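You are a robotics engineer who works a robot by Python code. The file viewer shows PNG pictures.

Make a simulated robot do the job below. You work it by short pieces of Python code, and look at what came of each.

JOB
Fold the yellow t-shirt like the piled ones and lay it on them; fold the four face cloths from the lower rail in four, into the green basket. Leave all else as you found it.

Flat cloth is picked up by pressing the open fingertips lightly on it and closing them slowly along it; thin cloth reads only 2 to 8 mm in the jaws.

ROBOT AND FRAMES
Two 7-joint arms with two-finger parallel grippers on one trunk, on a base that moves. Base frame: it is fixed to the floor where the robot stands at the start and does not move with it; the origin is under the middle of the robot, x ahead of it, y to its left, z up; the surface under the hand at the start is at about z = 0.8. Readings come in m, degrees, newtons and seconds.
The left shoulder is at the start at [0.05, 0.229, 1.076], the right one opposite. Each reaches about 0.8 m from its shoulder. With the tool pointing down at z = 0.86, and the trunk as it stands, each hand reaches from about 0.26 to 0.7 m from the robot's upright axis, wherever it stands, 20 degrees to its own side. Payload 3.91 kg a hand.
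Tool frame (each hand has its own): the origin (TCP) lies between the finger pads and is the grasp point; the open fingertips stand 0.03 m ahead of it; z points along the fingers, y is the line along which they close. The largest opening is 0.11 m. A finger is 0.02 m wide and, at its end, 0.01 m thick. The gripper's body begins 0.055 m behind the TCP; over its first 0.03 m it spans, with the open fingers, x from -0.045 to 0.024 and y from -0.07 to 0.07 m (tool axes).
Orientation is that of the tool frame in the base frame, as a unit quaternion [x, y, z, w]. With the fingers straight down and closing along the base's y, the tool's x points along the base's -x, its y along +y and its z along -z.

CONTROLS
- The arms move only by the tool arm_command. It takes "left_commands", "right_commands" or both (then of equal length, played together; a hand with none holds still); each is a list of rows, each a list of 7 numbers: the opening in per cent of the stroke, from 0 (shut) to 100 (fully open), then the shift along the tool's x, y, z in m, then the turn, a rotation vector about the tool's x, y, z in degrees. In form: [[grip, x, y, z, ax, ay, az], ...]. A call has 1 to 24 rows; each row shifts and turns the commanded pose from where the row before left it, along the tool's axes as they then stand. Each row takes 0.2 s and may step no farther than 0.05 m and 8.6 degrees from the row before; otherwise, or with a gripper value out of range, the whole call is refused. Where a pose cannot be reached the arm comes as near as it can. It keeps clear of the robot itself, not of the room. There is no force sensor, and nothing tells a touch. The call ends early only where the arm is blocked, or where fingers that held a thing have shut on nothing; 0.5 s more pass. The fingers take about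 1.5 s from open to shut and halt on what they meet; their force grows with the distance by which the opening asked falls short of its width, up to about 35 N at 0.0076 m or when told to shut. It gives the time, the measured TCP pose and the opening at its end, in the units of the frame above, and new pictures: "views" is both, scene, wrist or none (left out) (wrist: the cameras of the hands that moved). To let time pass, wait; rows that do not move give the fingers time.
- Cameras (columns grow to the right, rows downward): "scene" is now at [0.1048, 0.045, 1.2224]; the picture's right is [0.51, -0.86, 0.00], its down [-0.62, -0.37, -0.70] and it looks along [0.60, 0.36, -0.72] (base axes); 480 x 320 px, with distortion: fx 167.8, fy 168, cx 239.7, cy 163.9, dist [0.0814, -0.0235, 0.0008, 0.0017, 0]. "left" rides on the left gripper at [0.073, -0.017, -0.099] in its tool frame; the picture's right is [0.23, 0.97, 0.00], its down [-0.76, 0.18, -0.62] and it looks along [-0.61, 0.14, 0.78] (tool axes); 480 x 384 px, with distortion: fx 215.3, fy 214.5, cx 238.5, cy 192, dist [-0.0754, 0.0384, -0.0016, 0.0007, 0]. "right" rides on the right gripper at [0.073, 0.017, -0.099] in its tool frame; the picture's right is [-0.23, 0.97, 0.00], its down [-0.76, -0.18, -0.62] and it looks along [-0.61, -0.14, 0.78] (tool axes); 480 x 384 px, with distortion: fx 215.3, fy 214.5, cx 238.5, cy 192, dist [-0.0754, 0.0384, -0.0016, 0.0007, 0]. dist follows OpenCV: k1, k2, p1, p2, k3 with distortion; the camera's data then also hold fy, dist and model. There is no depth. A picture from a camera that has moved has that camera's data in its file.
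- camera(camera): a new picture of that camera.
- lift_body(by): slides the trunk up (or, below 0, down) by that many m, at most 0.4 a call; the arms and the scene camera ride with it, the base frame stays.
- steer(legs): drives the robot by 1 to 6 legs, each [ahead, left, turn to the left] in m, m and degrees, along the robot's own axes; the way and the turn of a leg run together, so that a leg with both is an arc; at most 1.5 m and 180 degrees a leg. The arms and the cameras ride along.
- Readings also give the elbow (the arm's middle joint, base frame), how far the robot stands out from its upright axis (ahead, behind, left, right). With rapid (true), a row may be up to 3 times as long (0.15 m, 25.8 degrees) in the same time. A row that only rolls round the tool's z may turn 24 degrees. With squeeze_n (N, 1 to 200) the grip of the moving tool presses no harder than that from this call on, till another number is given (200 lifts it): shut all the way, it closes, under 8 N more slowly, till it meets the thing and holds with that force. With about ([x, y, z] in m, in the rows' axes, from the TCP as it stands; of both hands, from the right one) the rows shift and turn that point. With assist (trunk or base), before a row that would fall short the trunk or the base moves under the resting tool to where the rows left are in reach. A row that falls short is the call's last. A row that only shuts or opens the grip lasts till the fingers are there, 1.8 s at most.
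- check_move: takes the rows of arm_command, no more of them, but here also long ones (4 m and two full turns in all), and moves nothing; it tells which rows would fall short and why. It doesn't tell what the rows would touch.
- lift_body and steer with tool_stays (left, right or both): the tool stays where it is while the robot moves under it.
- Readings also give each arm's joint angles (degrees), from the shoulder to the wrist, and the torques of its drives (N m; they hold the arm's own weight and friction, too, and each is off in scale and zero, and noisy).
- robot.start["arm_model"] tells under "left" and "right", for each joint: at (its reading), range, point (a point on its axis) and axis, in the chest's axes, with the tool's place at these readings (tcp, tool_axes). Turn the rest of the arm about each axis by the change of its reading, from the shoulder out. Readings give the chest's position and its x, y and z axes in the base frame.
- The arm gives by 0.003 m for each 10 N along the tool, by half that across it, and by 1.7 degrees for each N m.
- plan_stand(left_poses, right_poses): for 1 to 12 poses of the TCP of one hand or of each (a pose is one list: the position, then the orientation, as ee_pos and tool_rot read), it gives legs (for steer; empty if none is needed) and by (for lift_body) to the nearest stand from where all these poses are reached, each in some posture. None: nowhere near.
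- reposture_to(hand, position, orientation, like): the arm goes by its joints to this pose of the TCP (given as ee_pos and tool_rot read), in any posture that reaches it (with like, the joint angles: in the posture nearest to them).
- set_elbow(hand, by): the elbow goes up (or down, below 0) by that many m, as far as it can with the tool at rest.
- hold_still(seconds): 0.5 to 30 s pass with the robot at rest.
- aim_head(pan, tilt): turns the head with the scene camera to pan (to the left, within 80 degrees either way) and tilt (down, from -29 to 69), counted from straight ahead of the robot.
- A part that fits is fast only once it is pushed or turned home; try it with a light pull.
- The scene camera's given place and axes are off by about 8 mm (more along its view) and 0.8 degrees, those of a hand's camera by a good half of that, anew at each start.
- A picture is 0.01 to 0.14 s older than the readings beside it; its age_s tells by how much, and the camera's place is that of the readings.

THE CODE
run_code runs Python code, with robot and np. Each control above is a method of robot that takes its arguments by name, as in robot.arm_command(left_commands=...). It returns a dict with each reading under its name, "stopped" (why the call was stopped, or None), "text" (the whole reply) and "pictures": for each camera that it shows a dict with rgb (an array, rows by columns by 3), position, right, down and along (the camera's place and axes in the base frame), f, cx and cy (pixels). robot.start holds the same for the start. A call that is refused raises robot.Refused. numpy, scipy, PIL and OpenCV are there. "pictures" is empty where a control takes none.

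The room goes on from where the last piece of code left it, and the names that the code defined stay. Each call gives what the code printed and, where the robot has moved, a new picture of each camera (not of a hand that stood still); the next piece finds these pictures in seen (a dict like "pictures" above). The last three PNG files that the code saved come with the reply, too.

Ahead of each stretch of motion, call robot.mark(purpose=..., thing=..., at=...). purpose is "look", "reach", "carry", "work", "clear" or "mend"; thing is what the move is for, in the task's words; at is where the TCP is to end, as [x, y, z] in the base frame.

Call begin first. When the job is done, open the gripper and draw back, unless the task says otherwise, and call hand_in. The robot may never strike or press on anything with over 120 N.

Request:
begin()

```text
The code runs in /workdir/runs/start0.
time_s: 0.0
left_ee_pos: [0.32, 0.4771, 1.0211]
left_tool_rot: [0.0, 1.0, -0.004, -0.002]
left_finger_gap: 0.1101
left_joint angles: [32.0, 102.1, -15.0, 107.7, 105.9, -103.4, 14.7]
left_joint torques: [4.63, 9.59, 5.87, -1.63, 0.06, -0.1, -0.05]
left_elbow: [0.0351, 0.5328, 1.137]
right_ee_pos: [0.4814, 0.0083, 0.9451]
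right_tool_rot: [-0.001, 1.0, -0.004, -0.001]
right_finger_gap: 0.1101
right_joint angles: [94.6, 9.8, -85.4, 78.8, -86.7, 96.6, -110.8]
right_joint torques: [15.62, 0.66, 6.18, 0.2, -0.07, -0.11, 0.06]
right_elbow: [0.3579, -0.262, 1.102]
trunk travel left (down, up): [-0.296, 0.207]
robot x, y, heading: [-0.0014, 0.0022, -0.2]
stands out: [0.53, 0.3, 0.59, 0.32]
chest position: [0.0001, 0.0, 1.0759]
chest axes: [[1.0, 0.0, 0.0], [0.0, 1.0, 0.0], [0.0, 0.0, 1.0]]
head pan, tilt: [30.8, 45.8]
at 0 s; pictures: scene, right, left
```

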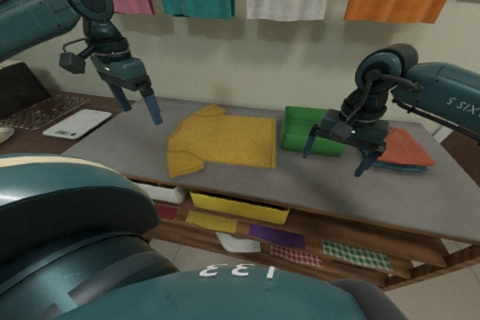

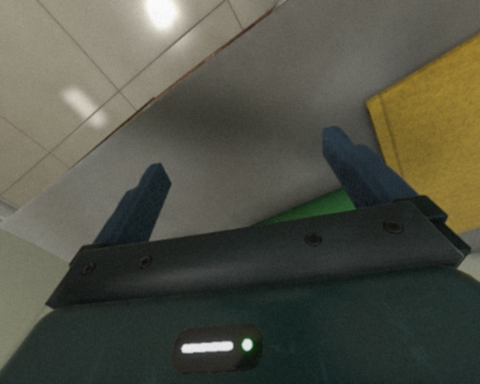

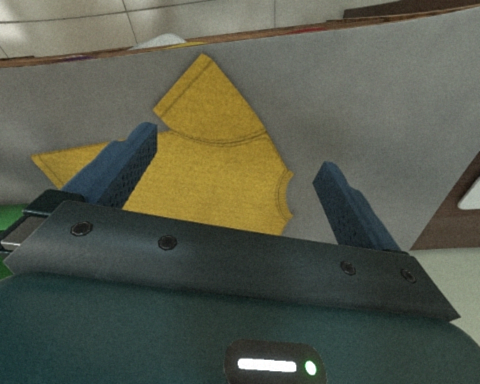

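```python
import cv2, json
from PIL import Image
S=robot.start
print(S.keys())
for k,v in S['pictures'].items():
    print(k,{a:b for a,b in v.items() if a!='rgb'})
print(S['arm_model'])
def save(img,name,s=3):
    im=cv2.resize(img,None,fx=s,fy=s,interpolation=cv2.INTER_CUBIC)
    Image.fromarray(im).save(name)
save(S['pictures']['scene']['rgb'],'s0.png')
```

```text
dict_keys(['stopped', 'text', 'time_s', 'left_ee_pos', 'left_tool_rot', 'left_finger_gap', 'left_joint angles', 'left_joint torques', 'left_elbow', 'right_ee_pos', 'right_tool_rot', 'right_finger_gap', 'right_joint angles', 'right_joint torques', 'right_elbow', 'trunk travel left (down, up)', 'robot x, y, heading', 'stands out', 'chest position', 'chest axes', 'head pan, tilt', 'pictures', 'arm_model'])
scene {'position': array([0.1048, 0.045 , 1.2224]), 'right': array([ 0.5119, -0.859 ,  0.    ]), 'down': array([-0.616 , -0.3671, -0.697 ]), 'along': array([ 0.5987,  0.3568, -0.7171]), 'f': 167.8, 'cx': 239.7, 'cy': 163.9, 'fy': 168.0, 'dist': array([ 0.0814, -0.0235,  0.0008,  0.0017,  0.    ]), 'model': 'radial', 'age_s': 0.069}
right {'position': array([0.4084, 0.0255, 1.0431]), 'right': array([ 0.2251,  0.9743, -0.0076]), 'down': array([ 0.7626, -0.1713,  0.6238]), 'along': array([ 0.6065, -0.1462, -0.7816]), 'f': 215.3, 'cx': 238.5, 'cy': 192.0, 'fy': 214.5, 'dist': array([-0.0754,  0.0384, -0.0016,  0.0007,  0.    ]), 'model': 'radial', 'age_s': 0.065}
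left {'position': array([0.2472, 0.4598, 1.1201]), 'right': array([-0.2267,  0.9739, -0.0057]), 'down': array([0.7642, 0.1816, 0.6188]), 'along': array([ 0.6037,  0.136 , -0.7855]), 'f': 215.3, 'cx': 238.5, 'cy': 192.0, 'fy': 214.5, 'dist': array([-0.0754,  0.0384, -0.0016,  0.0007,  0.    ]), 'model': 'radial', 'age_s': 0.095}
{'left': {'at': [32.03, 102.1, -14.97, 107.71, 105.94, -103.42, 14.69], 'range': [[-66.0, 170.0], [-23.0, 147.0], [-147.0, 147.0], [2.0, 144.0], [-164.0, 164.0], [-115.0, 115.0], [-172.0, 172.0]], 'point': [[0.05, 0.1646, 0.0], [0.05, 0.229, 0.0], [0.0397, 0.3199, 0.0165], [0.0346, 0.5332, 0.061], [0.1287, 0.5285, 0.0883], [0.3208, 0.4784, 0.1352], [0.3205, 0.478, 0.0802]], 'axis': [[0.0, -1.0, 0.0], [0.8478, 0.0, 0.5303], [0.1111, -0.9778, -0.1777], [0.282, 0.2025, -0.9378], [-0.9416, 0.2459, -0.23], [-0.2544, -0.9671, 0.0076], [0.004, 0.0068, 1.0]], 'slides': [False, False, False, False, False, False, False], 'tcp': [0.32, 0.4771, -0.0547], 'tool_axes': [[-1.0, 0.0009, 0.004], [0.0008, 1.0, -0.0068], [-0.004, -0.0068, -1.0]]}, 'right': {'at': [94.56, 9.81, -85.37, 78.81, -86.72, 96.6, -110.75], 'range': [[-66.0, 170.0], [-23.0, 147.0], [-147.0, 147.0], [2.0, 144.0], [-164.0, 164.0], [-115.0, 115.0], [-172.0, 172.0]], 'point': [[0.05, -0.1646, 0.0], [0.05, -0.229, 0.0], [0.1413, -0.2448, 0.0073], [0.3578, -0.2622, 0.0262], [0.41, -0.18, 0.0377], [0.4815, 0.0098, 0.0596], [0.4814, 0.0094, 0.0046]], 'axis': [[0.0, -1.0, 0.0], [0.0795, 0.0, -0.9968], [0.9823, -0.1704, 0.0784], [-0.093, -0.0796, 0.9925], [0.3503, 0.9304, 0.1075], [-0.9358, 0.3526, -0.0018], [-0.001, -0.0077, -1.0]], 'slides': [False, False, False, False, False, False, False], 'tcp': [0.4813, 0.0083, -0.1304], 'tool_axes': [[-1.0, -0.0019, 0.001], [-0.0019, 1.0, -0.0077], [-0.001, -0.0077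, -1.0]]}}
at 0 s; pictures: s0.png
```

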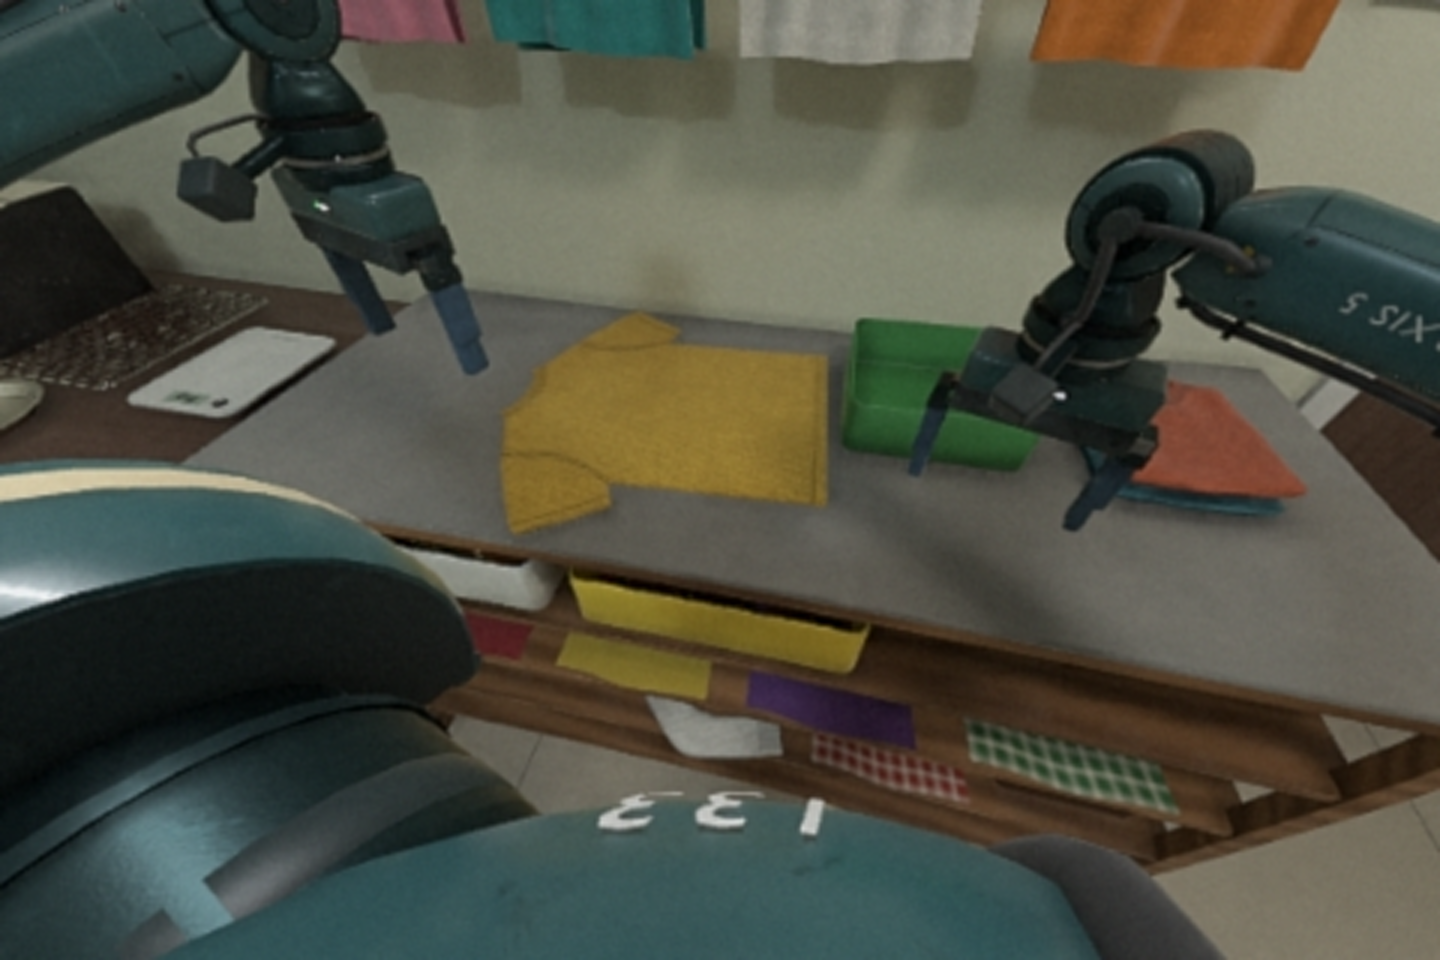

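```python
from scipy.spatial.transform import Rotation as R
def K_(p): return np.array([[p['f'],0,p['cx']],[0,p.get('fy',p['f']),p['cy']],[0,0,1.]])
def Rm(p): return np.array([p['right'],p['down'],p['along']])
def ray(p,uv):
    uv=np.array(uv,float).reshape(-1,1,2)
    n=cv2.undistortPointsIter(uv,K_(p),np.array(p['dist'],float),None,None,(cv2.TERM_CRITERIA_COUNT|cv2.TERM_CRITERIA_EPS,100,1e-9)).reshape(-1,2)
    d=np.c_[n,np.ones(len(n))]@Rm(p)
    return d/np.linalg.norm(d,axis=1,keepdims=True)
def onz(p,uv,z=0.8):
    d=ray(p,uv); o=np.array(p['position'])
    return o+d*((z-o[2])/d[:,2])[:,None]
def proj(p,P):
    P=np.array(P,float).reshape(-1,3)
    c=(P-np.array(p['position']))@Rm(p).T
    uv,_=cv2.projectPoints(c,np.zeros(3),np.zeros(3),K_(p),np.array(p['dist'],float))
    return uv.reshape(-1,2)
def tri(obs):
    A=np.zeros((3,3));b=np.zeros(3)
    for p,uv in obs:
        d=ray(p,uv)[0];M=np.eye(3)-np.outer(d,d);A+=M;b+=M@np.array(p['position'])
    X=np.linalg.solve(A,b)
    return X,[np.round(proj(p,X)[0]-np.array(uv),1) for p,uv in obs]
np.set_printoptions(precision=4,suppress=True,linewidth=160)
p0=S['pictures']['scene']
for n,uv in dict(hemN=(826,505),hemF=(826,355),slN=(514,533),slN2=(611,506),slF=(639,313),slF2=(681,332),edgeL=(400,530),edgeR=(1440,722),back=(480,293),backR=(1258,370),lcorner=(190,462)).items():
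    print(n,onz(p0,np.array(uv)/3-1/3))
robot.mark(purpose='look',thing='face cloths on the rails',at=list(S['right_ee_pos']))
r=robot.aim_head(pan=25,tilt=5)
p1=r['pictures']['scene']; save(p1['rgb'],'s1.png')
print(r['text'])
```

```text
hemN [[0.5024 0.1417 0.8   ]]
hemF [[0.8019 0.2667 0.8   ]]
slN [[0.2924 0.4146 0.8   ]]
slN2 [[0.3758 0.351  0.8   ]]
slF [[0.7632 0.6041 0.8   ]]
slF2 [[0.7464 0.5039 0.8   ]]
edgeL [[0.2353 0.5203 0.8   ]]
edgeR [[ 0.5302 -0.3471  0.8   ]]
back [[0.6699 0.8942 0.8   ]]
backR [[ 1.0559 -0.2742  0.8   ]]
lcorner [[0.1815 0.8179 0.8   ]]
time_s: 1.5
left_ee_pos: [0.32, 0.4771, 1.0211]
left_tool_rot: [0.0, 1.0, -0.004, -0.002]
left_finger_gap: 0.1101
left_joint angles: [32.0, 102.1, -15.0, 107.7, 105.9, -103.4, 14.7]
left_joint torques: [4.66, 9.44, 5.94, -1.77, 0.03, -0.1, -0.05]
left_elbow: [0.0351, 0.5328, 1.137]
right_ee_pos: [0.4814, 0.0084, 0.9452]
right_tool_rot: [-0.001, 1.0, -0.004, -0.001]
right_finger_gap: 0.1101
right_joint angles: [94.6, 9.8, -85.4, 78.8, -86.7, 96.6, -110.8]
right_joint torques: [15.62, 0.83, 6.12, 0.23, -0.08, -0.1, 0.05]
right_elbow: [0.3579, -0.262, 1.102]
trunk travel left (down, up): [-0.296, 0.207]
robot x, y, heading: [-0.0014, 0.0022, -0.2]
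stands out: [0.53, 0.3, 0.59, 0.32]
chest position: [0.0001, 0.0, 1.0759]
chest axes: [[1.0, 0.0, 0.0], [0.0, 1.0, 0.0], [0.0, 0.0, 1.0]]
head pan, tilt: [25.0, 4.9]
at 1 s; pictures: scene, s1.png
```

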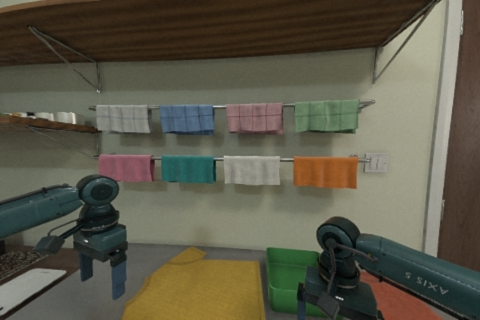

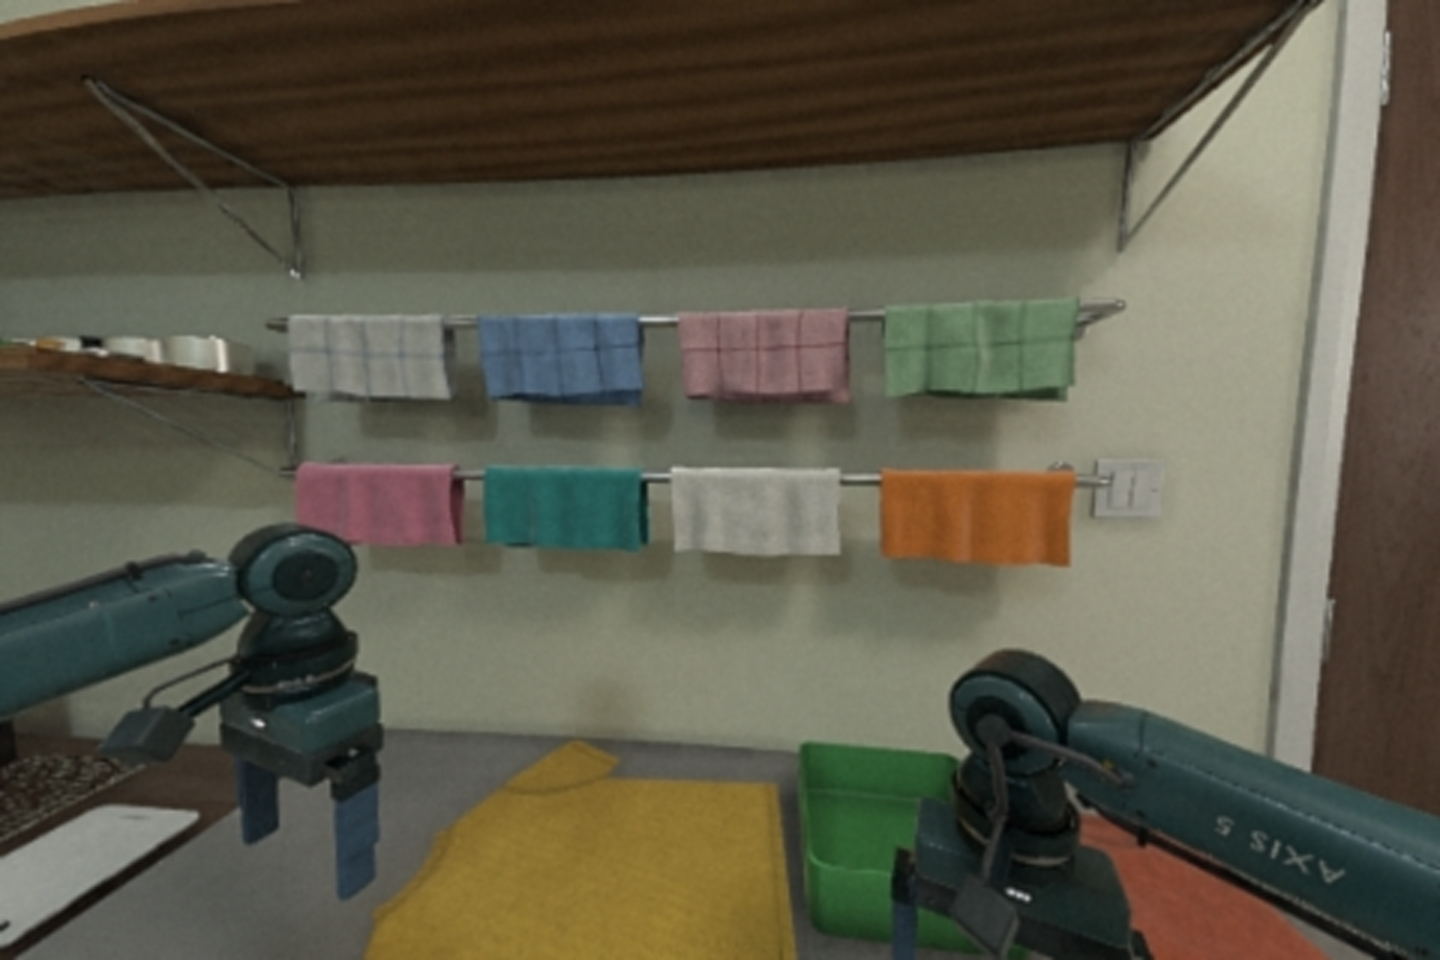

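```python
robot.mark(purpose='look',thing='the piled t-shirts',at=list(S['right_ee_pos']))
r=robot.aim_head(pan=-15,tilt=35)
p2=r['pictures']['scene']; save(p2['rgb'],'s2.png')
def crop(p,x0,y0,x1,y1,name,s=None):
    im=p['rgb'][y0:y1,x0:x1]
    if s is None: s=int(min(1400/(x1-x0),1000/(y1-y0)))
    save(np.ascontiguousarray(im),name,s); print(name,'origin',x0,y0,'scale',s)
crop(p2,170,110,330,210,'s2c.png')
print({a:b for a,b in p2.items() if a!='rgb'})
```

```text
s2c.png origin 170 110 scale 8
{'position': array([ 0.1227, -0.0249,  1.2398]), 'right': array([-0.2578, -0.9662,  0.    ]), 'down': array([-0.5543,  0.1479, -0.8191]), 'along': array([ 0.7914, -0.2111, -0.5737]), 'f': 167.8, 'cx': 239.7, 'cy': 163.9, 'fy': 168.0, 'dist': array([ 0.0814, -0.0235,  0.0008,  0.0017,  0.    ]), 'model': 'radial', 'age_s': 0.099}
at 3 s; pictures: scene, s2.png, s2c.png
```

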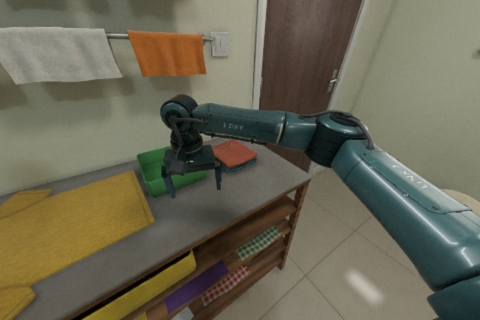

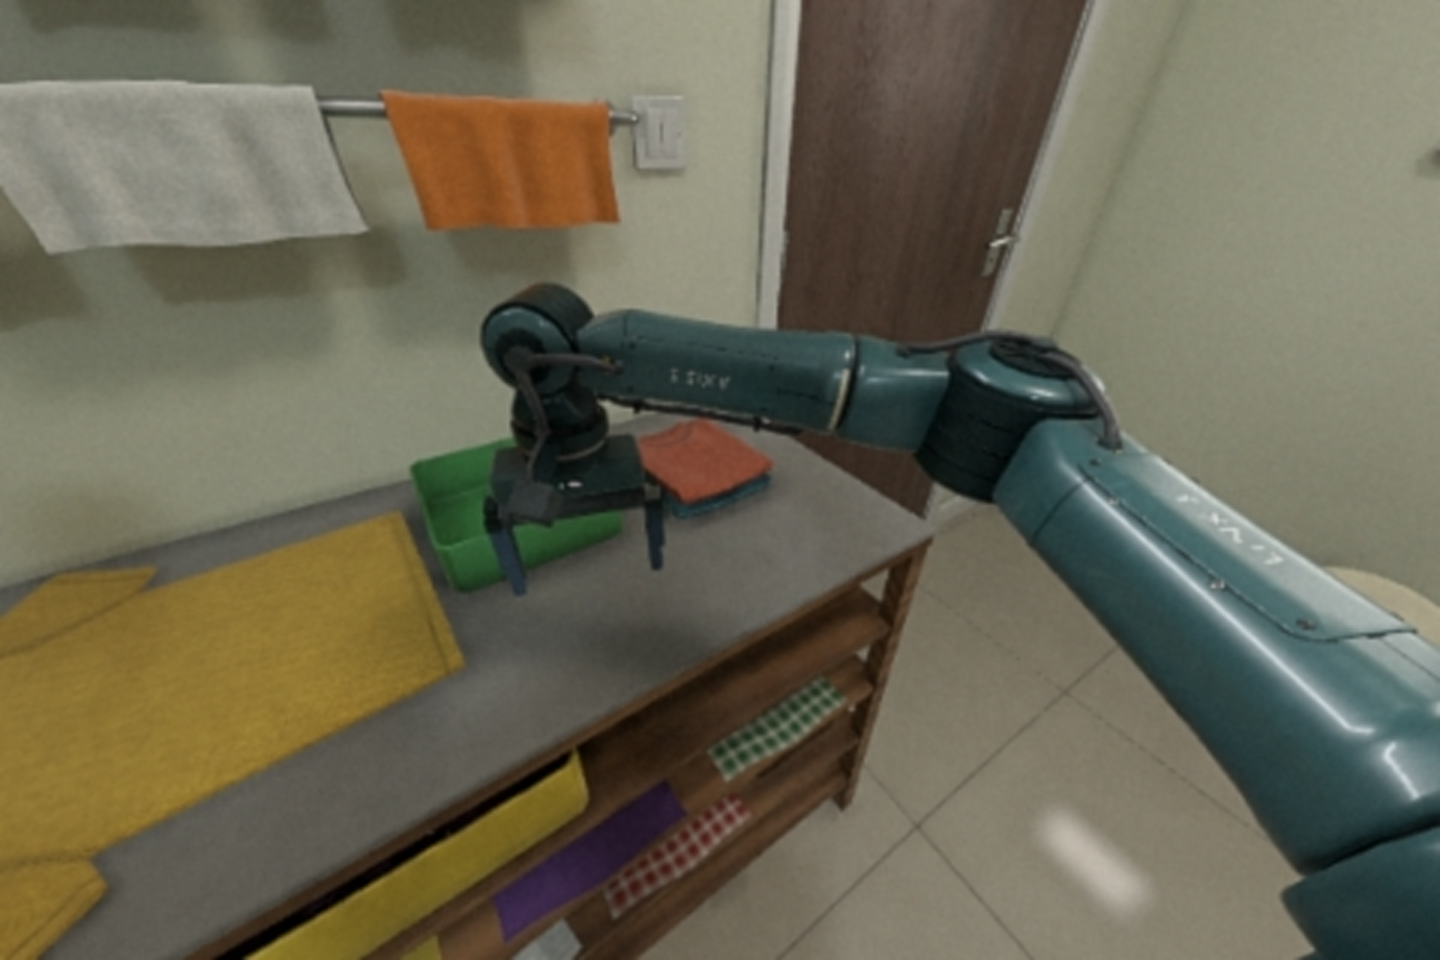

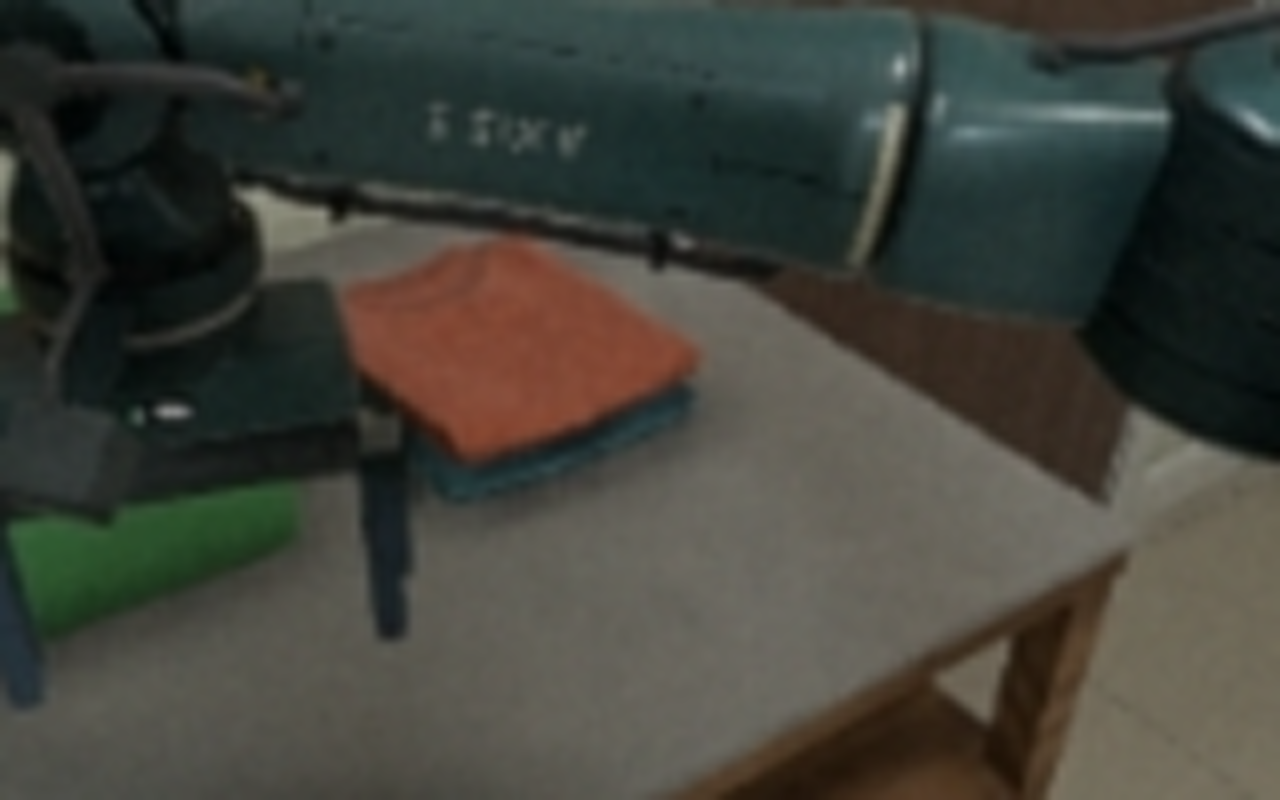

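```python
TH=np.radians(18.5)
U=np.array([np.cos(TH),np.sin(TH),0]);V=np.array([-np.sin(TH),np.cos(TH),0]);Z=np.array([0,0,1.])
T=np.array([U,V,Z])
def W(u,v=None,z=None):
    if v is None: return np.array(u,float)@T
    return np.array([u,v,z],float)@T
def Tb(P): return np.array(P,float)@T.T
def ortho(p,u0,u1,v0,v1,z=0.8,res=0.001,name=None,grid=0.05):
    us=np.arange(u1,u0,-res);vs=np.arange(v1,v0,-res)
    vv,uu=np.meshgrid(vs,us)
    P=np.stack([uu,vv,np.full_like(uu,z)],-1).reshape(-1,3)@T
    c=(P-np.array(p['position']))@Rm(p).T
    x=c[:,0]/c[:,2];y=c[:,1]/c[:,2];r2=x*x+y*y;k1,k2,q1,q2,k3=p['dist']
    f=1+k1*r2+k2*r2*r2+k3*r2**3
    xd=x*f+2*q1*x*y+q2*(r2+2*x*x);yd=y*f+q1*(r2+2*y*y)+2*q2*x*y
    mx=(xd*p['f']+p['cx']);my=(yd*p['fy']+p['cy'])
    bad=(c[:,2]<=0.01)|(r2>3.3);mx[bad]=-10
    im=cv2.remap(p['rgb'],mx.reshape(uu.shape).astype('f4'),my.reshape(uu.shape).astype('f4'),cv2.INTER_CUBIC)
    raw=im.copy()
    if grid:
        ov=im.copy()
        for u in np.arange(np.ceil(u0/grid-1e-6),np.floor(u1/grid+1e-6)+1)*grid:
            y_=int(round((u1-u)/res));cv2.line(ov,(0,y_),(im.shape[1],y_),(255,255,255),1)
        for v in np.arange(np.ceil(v0/grid-1e-6),np.floor(v1/grid+1e-6)+1)*grid:
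            x_=int(round((v1-v)/res));cv2.line(ov,(x_,0),(x_,im.shape[0]),(255,255,255),1)
        im=cv2.addWeighted(im,0.75,ov,0.25,0)
        for u in np.arange(np.ceil(u0/grid-1e-6),np.floor(u1/grid+1e-6)+1)*grid:
            cv2.putText(im,'%.2f'%u,(2,int(round((u1-u)/res))-2),0,0.4,(255,255,255),1)
        for v in np.arange(np.ceil(v0/grid-1e-6),np.floor(v1/grid+1e-6)+1)*grid:
            cv2.putText(im,'%.2f'%v,(int(round((v1-v)/res))+2,12),0,0.4,(255,255,255),1)
    if name: Image.fromarray(im).save(name)
    return raw
ortho(p0,0.3,1.0,-0.7,0.8,name='o0.png')
ortho(p2,0.3,1.0,-0.7,0.8,name='o2.png')
ortho(p2,0.5,1.0,-0.7,-0.1,z=0.835,res=0.0006,name='o2b.png');
```

```text
at 3 s; pictures: o0.png, o2.png, o2b.png
```

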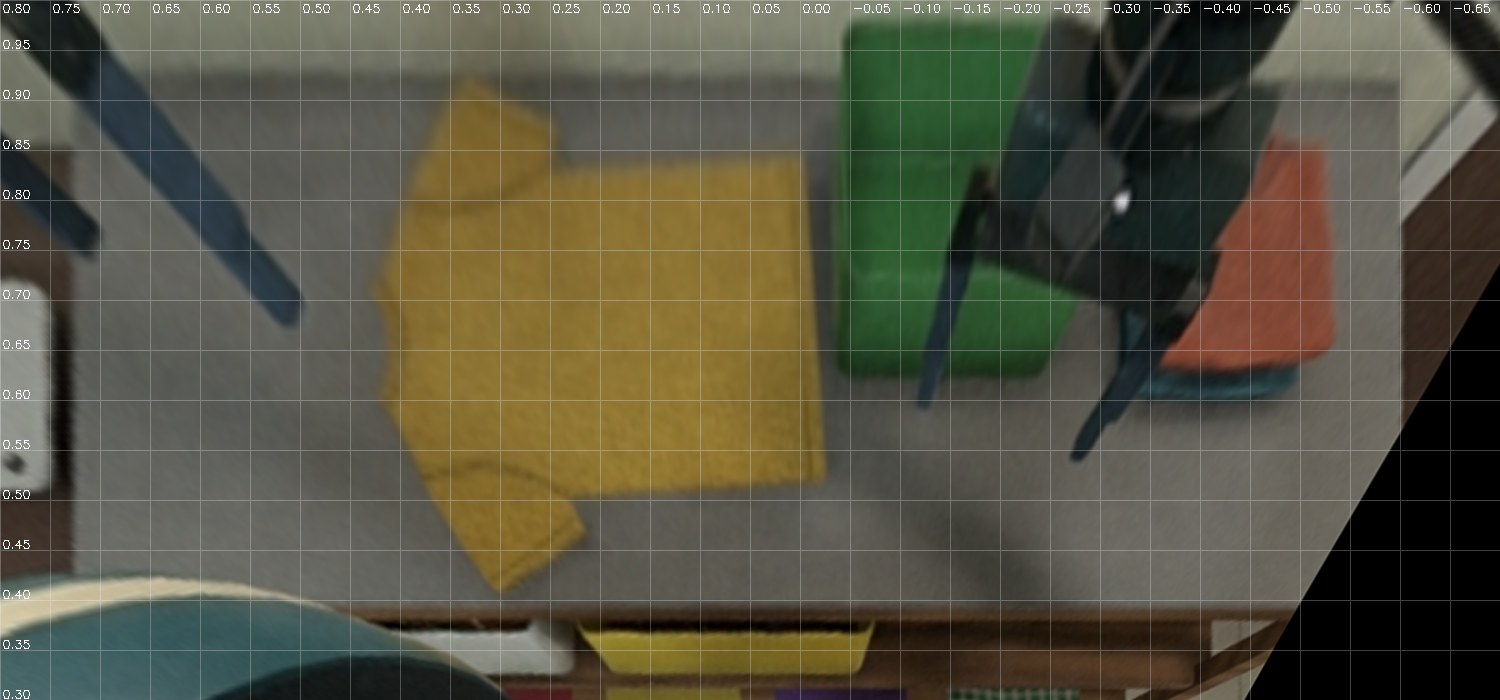

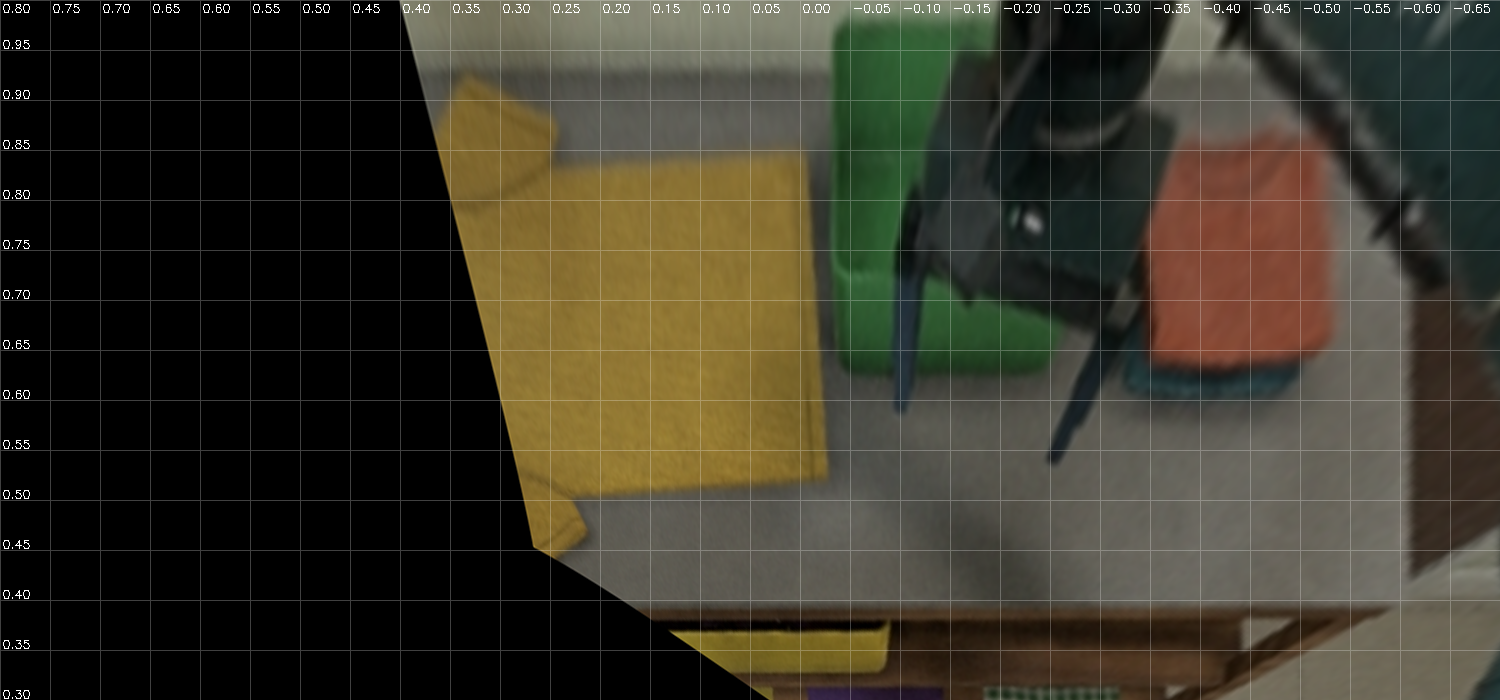

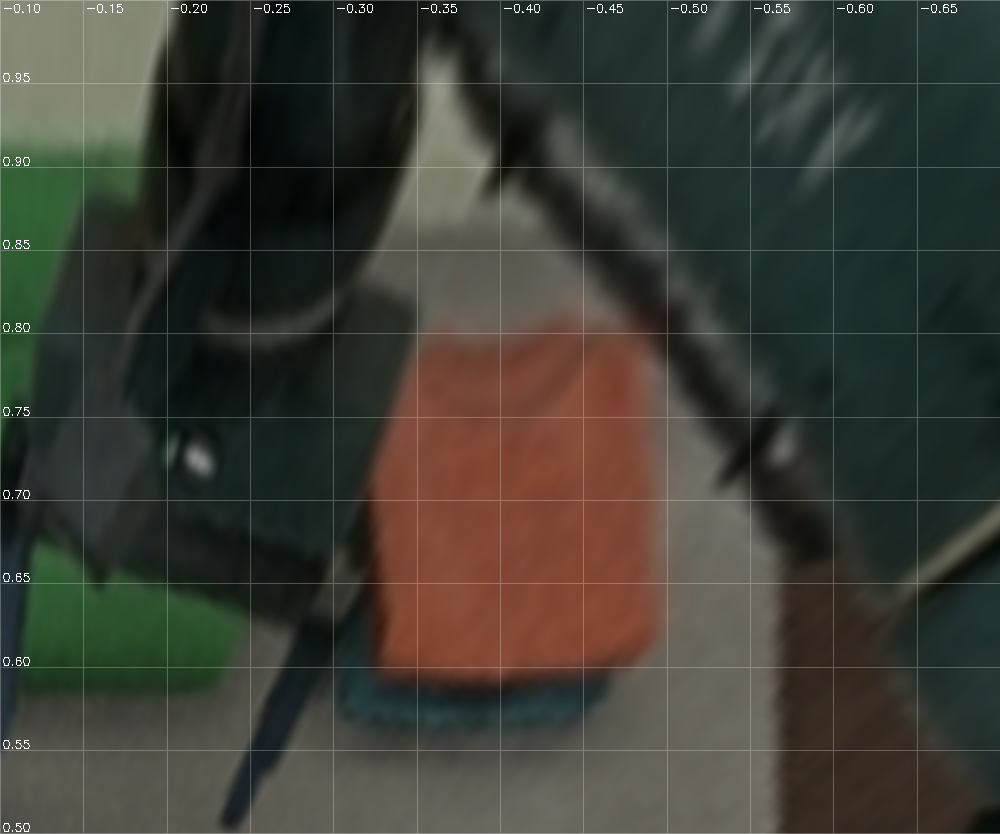

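```python
pl=S['pictures']['left'];pr=S['pictures']['right']
crop(pl,130,30,330,240,'a.png')
ortho(pl,0.3,0.8,-0.1,0.8,name='b.png',res=0.0007)
crop(p1,80,90,400,200,'c.png');
```

```text
a.png origin 130 30 scale 4
c.png origin 80 90 scale 4
at 3 s; pictures: a.png, b.png, c.png
```

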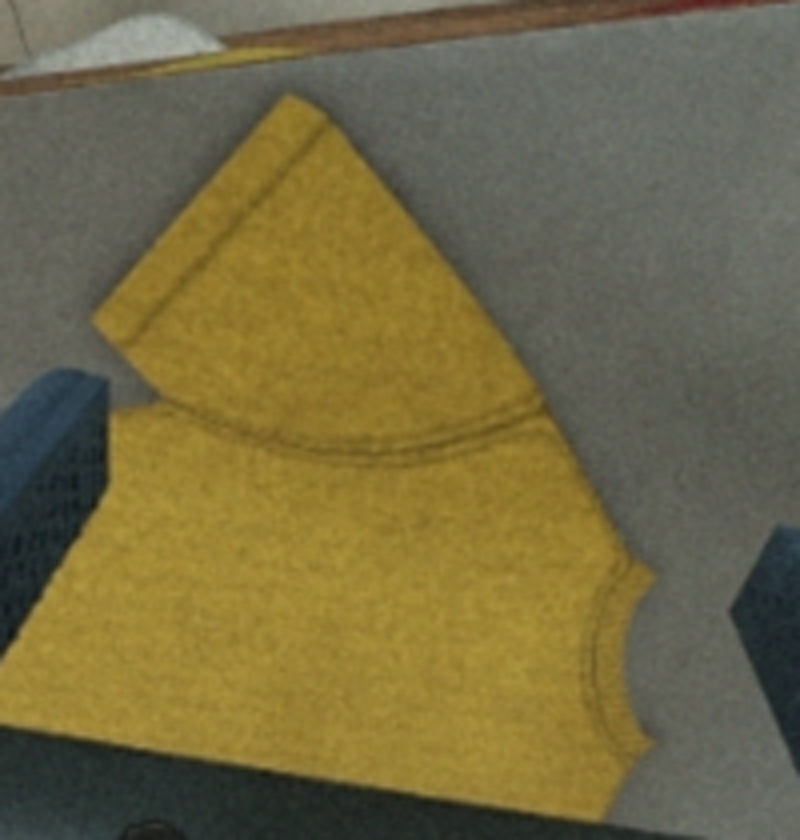

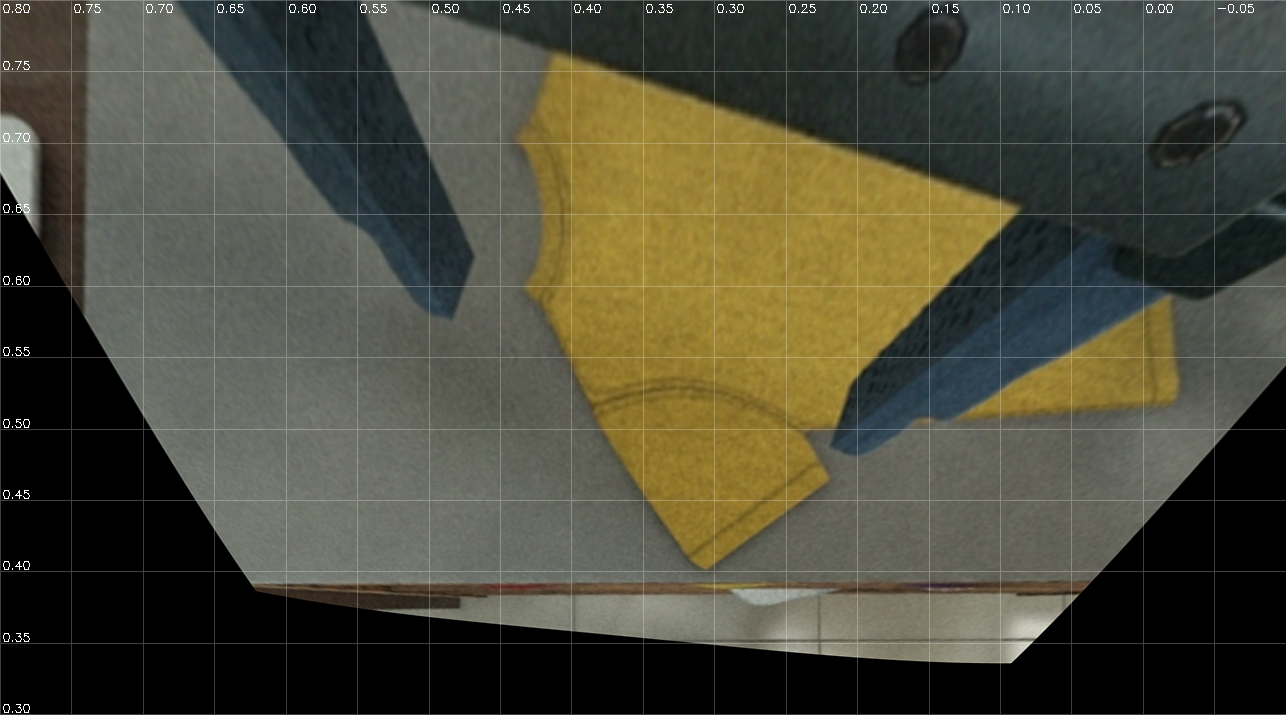

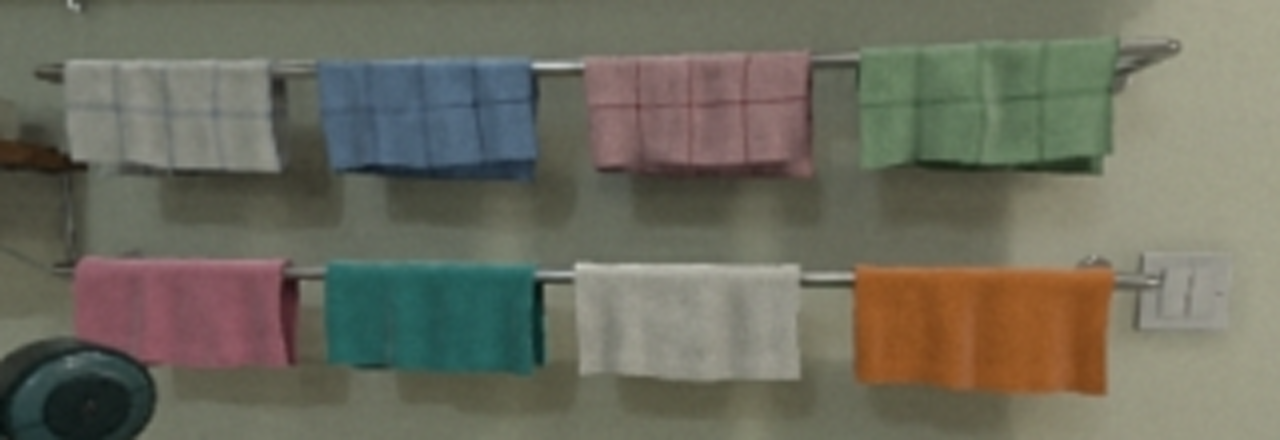

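```python
from scipy.optimize import least_squares
from scipy.spatial.transform import Slerp
AM=S['arm_model']
def fk(h,q,full=False):
    m=AM[h];dq=np.radians(np.array(q)-np.array(m['at']))
    Rr=np.eye(3);t=np.zeros(3);pts=[];axs=[]
    for i in range(7):
        a=np.array(m['axis'][i]);a=a/np.linalg.norm(a);p=np.array(m['point'][i])
        pts.append(Rr@p+t);axs.append(Rr@a)
        Ri=R.from_rotvec(a*dq[i]).as_matrix()
        t=t+Rr@(p-Ri@p);Rr=Rr@Ri
    P=Rr@np.array(m['tcp'])+t;M=Rr@np.array(m['tool_axes']).T
    return (P,M,np.array(pts),np.array(axs)) if full else (P,M)
for h in('left','right'):
    print(fk(h,S[h+'_joint angles']), R.from_quat(S[h+'_tool_rot']).as_matrix())
    print(fk(h,[0]*7,True))
print(Tb(onz(pr,[(0,0),(120,0),(240,0),(0,100),(0,200)],0.0)))
print(Tb(onz(pr,[(0,0),(120,0),(240,0),(0,100),(0,200)],0.25)))
print(Tb(onz(pl,[(0,0),(120,0),(240,0),(470,0)],0.0)))
print(Tb(onz(p2,[(240,319),(300,319),(360,319),(420,319)],0.0)))
def Rt(yaw=0,pitch=0,roll=0,side=0):
    # table frame. pitch>0: fingers lean to +u ; side>0: fingers lean to +v ; yaw turns all about z ; roll about the tool's z
    R0=R.from_matrix(np.diag([-1.,1,-1]))
    return R.from_euler('z',yaw,degrees=True)*R.from_euler('x',side,degrees=True)*R.from_euler('y',-pitch,degrees=True)*R0*R.from_euler('z',roll,degrees=True)
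RT=R.from_matrix(T.T)
def pose7(P,Rr): return list(W(P))+list((RT*Rr).as_quat())
print(robot.plan_stand(left_poses=[pose7([0.88,0.31,0.83],Rt())],right_poses=[pose7([0.82,0.02,0.83],Rt())]))
print(robot.plan_stand(left_poses=[pose7([0.78,0.31,0.83],Rt())],right_poses=[pose7([0.72,0.02,0.83],Rt())]))
```

```text
(array([ 0.32  ,  0.4773, -0.055 ]), array([[-1.    ,  0.0002, -0.0045],
       [ 0.0003,  1.    , -0.0063],
       [ 0.0045, -0.0063, -1.    ]])) [[-1.    -0.    -0.004]
 [ 0.     1.    -0.008]
 [ 0.004 -0.008 -1.   ]]
(array([ 0.0499,  0.229 , -0.7999]), array([[-1.    , -0.0002, -0.    ],
       [-0.0001,  1.    , -0.    ],
       [ 0.0001, -0.    , -1.    ]]), array([[ 0.05  ,  0.1646,  0.    ],
       [ 0.05  ,  0.229 ,  0.    ],
       [ 0.05  ,  0.229 , -0.093 ],
       [ 0.07  ,  0.2289, -0.31  ],
       [ 0.05  ,  0.229 , -0.406 ],
       [ 0.05  ,  0.229 , -0.61  ],
       [ 0.0499,  0.229 , -0.665 ]]), array([[ 0.    , -1.    ,  0.    ],
       [ 1.    ,  0.    , -0.0001],
       [ 0.    ,  0.    ,  1.    ],
       [ 0.0001, -1.    ,  0.    ],
       [ 0.    ,  0.0001,  1.    ],
       [ 0.0001, -1.    ,  0.    ],
       [ 0.    ,  0.    ,  1.    ]]))
(array([ 0.4813,  0.0083, -0.1303]), array([[-1.    , -0.0028, -0.0007],
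       [-0.0028,  1.    , -0.0081],
       [ 0.0007, -0.0081, -1.    ]])) [[-1.    -0.002 -0.002]
 [-0.002  1.    -0.008]
 [ 0.002 -0.008 -1.   ]]
(array([ 0.0502, -0.2291, -0.8001]), array([[-1.    , -0.0001,  0.0002],
       [-0.0001,  1.    , -0.    ],
       [-0.0002, -0.    , -1.    ]]), array([[ 0.05  , -0.1646,  0.    ],
       [ 0.05  , -0.229 ,  0.    ],
       [ 0.05  , -0.229 , -0.0929],
       [ 0.07  , -0.229 , -0.31  ],
       [ 0.0501, -0.229 , -0.4061],
       [ 0.0501, -0.229 , -0.6101],
       [ 0.0501, -0.229 , -0.6651]]), array([[ 0.    , -1.    ,  0.    ],
       [-1.    ,  0.    ,  0.    ],
       [ 0.0001, -0.    , -1.    ],
       [-0.0001, -1.    , -0.    ],
       [ 0.0001, -0.    , -1.    ],
       [-0.    , -1.    , -0.    ],
       [ 0.0002, -0.    , -1.    ]]))
[[-0.1093 -0.8233  0.    ]
 [ 0.097  -0.4472  0.    ]
 [ 0.3292 -0.0682  0.    ]
 [ 0.0364 -1.2273  0.    ]
 [ 0.334  -1.9565  0.    ]]
[[ 0.0117 -0.6512  0.25  ]
 [ 0.1685 -0.3653  0.25  ]
 [ 0.345  -0.0771  0.25  ]
 [ 0.1224 -0.9584  0.25  ]
 [ 0.3487 -1.5129  0.25  ]]
[[ 0.2263 -0.5692  0.    ]
 [ 0.2472 -0.1101  0.    ]
 [ 0.292   0.365   0.    ]
 [ 0.3973  1.2475  0.    ]]
[[ 0.3603 -0.2293  0.    ]
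 [ 0.184  -0.5029  0.    ]
 [ 0.0125 -0.7756  0.    ]
 [-0.1598 -1.0458  0.    ]]
{'stopped': None, 'text': 'legs: None\nby: None', 'legs': None, 'by': None, 'pictures': {}}
{'stopped': None, 'text': 'legs: None\nby: None', 'legs': None, 'by': None, 'pictures': {}}
at 3 s; pictures: scene
```

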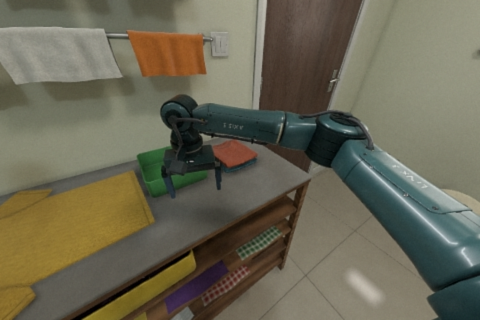

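```python
for u in (0.62,0.66,0.68,0.70,0.72,0.74,0.76):
    r=robot.plan_stand(left_poses=[pose7([u,0.38,0.83],Rt())],right_poses=[pose7([u,-0.05,0.83],Rt())])
    print(u,r['legs'],r['by'])
for u in (0.74,0.78,0.82,0.86):
    r=robot.plan_stand(left_poses=[pose7([u,0.38,0.83],Rt(pitch=30))],right_poses=[pose7([u,-0.05,0.83],Rt(pitch=30))])
    print(u,r['legs'],r['by'])
```

```text
0.62 [[0.0, 0.3, 0.0], [0.0, 0.0, 15.0]] 0.0
0.66 [[0.075, 0.075, 0.0], [0.0, 0.0, 30.0]] 0.0
0.68 [[0.0, 0.3, 0.0], [0.0, 0.0, 15.0]] 0.0
0.7 [[0.0, 0.3, 0.0], [0.0, 0.0, 15.0]] -0.1
0.72 None None
0.74 None None
0.76 None None
0.74 [[0.0, 0.3, 0.0], [0.0, 0.0, 15.0]] -0.1
0.78 [[0.0, 0.3, 0.0], [0.0, 0.0, 15.0]] -0.1
0.82 None None
0.86 None None
at 3 s; pictures: scene
```

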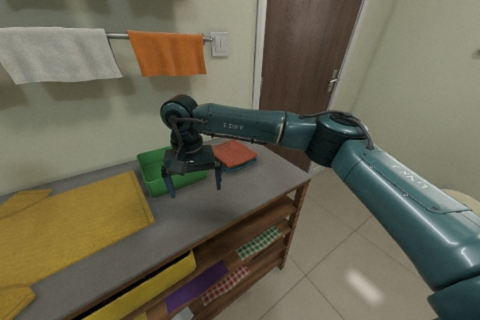

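```python
last=S
def base_now(r=None):
    r=r or last
    c=np.array(r['chest position']);ax=np.array(r['chest axes'])
    return Tb(c),np.degrees(np.arctan2(ax[0][1],ax[0][0]))-18.5
def leg_to(u,v,hd=0):
    c,h=base_now()
    d=np.array([u-c[0],v-c[1]]);dth=np.radians(hd-h);a=-(np.radians(h)+dth/2)
    d=np.array([[np.cos(a),-np.sin(a)],[np.sin(a),np.cos(a)]])@d/np.sinc(dth/2/np.pi)
    return [float(d[0]),float(d[1]),float(hd-h)]
def tpose(h,r=None):
    r=r or last
    return Tb(r[h+'_ee_pos']),RT.inv()*R.from_quat(r[h+'_tool_rot'])
def rep(r=None):
    r=r or last
    print('t',r['time_s'],'stopped',r['stopped'],'base',base_now(r))
    for h in('left','right'):
        P,Q=tpose(h,r);M=Q.as_matrix()
        print(h,P,'z',np.round(M[:,2],2),'x',np.round(M[:,0],2),'gap',r[h+'_finger_gap'],'\n   q',r[h+'_joint angles'],'elb',np.round(Tb(r[h+'_elbow']),3),'\n   tq',r[h+'_joint torques'])
robot.mark(purpose='reach',thing='yellow t-shirt',at=list(W(0.55,0.17,0.945)))
lg=leg_to(0.07,0.16);print(lg)
last=robot.steer(legs=[lg]);p3=last['pictures']['scene']
last=robot.aim_head(pan=0,tilt=40);p4=last['pictures']['scene']
rep();print(last['text'])
save(p4['rgb'],'a.png');ortho(p4,0.3,1.0,-0.7,0.8,name='b.png');
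```

```text
[0.04346078203710443, 0.16992465899422246, 18.5]
t 6.5 stopped None base (array([0.0692, 0.1579, 1.0759]), np.float64(-0.3386367620251356))
left [0.3921 0.6333 1.0208] z [-0.   -0.01 -1.  ] x [-1.    0.01  0.  ] gap 0.1101 
   q [32.0, 102.1, -15.0, 107.7, 105.9, -103.4, 14.7] elb [0.107 0.691 1.137] 
   tq [4.66, 9.69, 5.98, -1.83, 0.03, -0.11, -0.03]
right [0.5506 0.1634 0.9451] z [-0.   -0.01 -1.  ] x [-1.  0.  0.] gap 0.1101 
   q [94.6, 9.8, -85.4, 78.8, -86.7, 96.6, -110.8] elb [ 0.425 -0.106  1.102] 
   tq [15.68, 0.57, 6.2, 0.13, -0.08, -0.11, 0.05]
time_s: 6.5
left_ee_pos: [0.1709, 0.725, 1.0208]
left_tool_rot: [-0.157, 0.988, -0.004, -0.001]
left_finger_gap: 0.1101
left_joint angles: [32.0, 102.1, -15.0, 107.7, 105.9, -103.4, 14.7]
left_joint torques: [4.66, 9.69, 5.98, -1.83, 0.03, -0.11, -0.03]
left_elbow: [-0.118, 0.6891, 1.137]
right_ee_pos: [0.4703, 0.3297, 0.9451]
right_tool_rot: [-0.159, 0.987, -0.003, 0.0]
right_finger_gap: 0.1101
right_joint angles: [94.6, 9.8, -85.4, 78.8, -86.7, 96.6, -110.8]
right_joint torques: [15.68, 0.57, 6.2, 0.13, -0.08, -0.11, 0.05]
right_elbow: [0.437, 0.034, 1.1019]
trunk travel left (down, up): [-0.296, 0.207]
robot x, y, heading: [0.0173, 0.1728, 18.3]
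stands out: [0.53, 0.3, 0.59, 0.32]
chest position: [0.0155, 0.1717, 1.0759]
chest axes: [[0.9502, 0.3117, 0.0], [-0.3117, 0.9502, 0.0], [0.0, 0.0, 1.0]]
head pan, tilt: [0.1, 40.0]
at 6 s; pictures: scene, right, left, a.png, b.png
```

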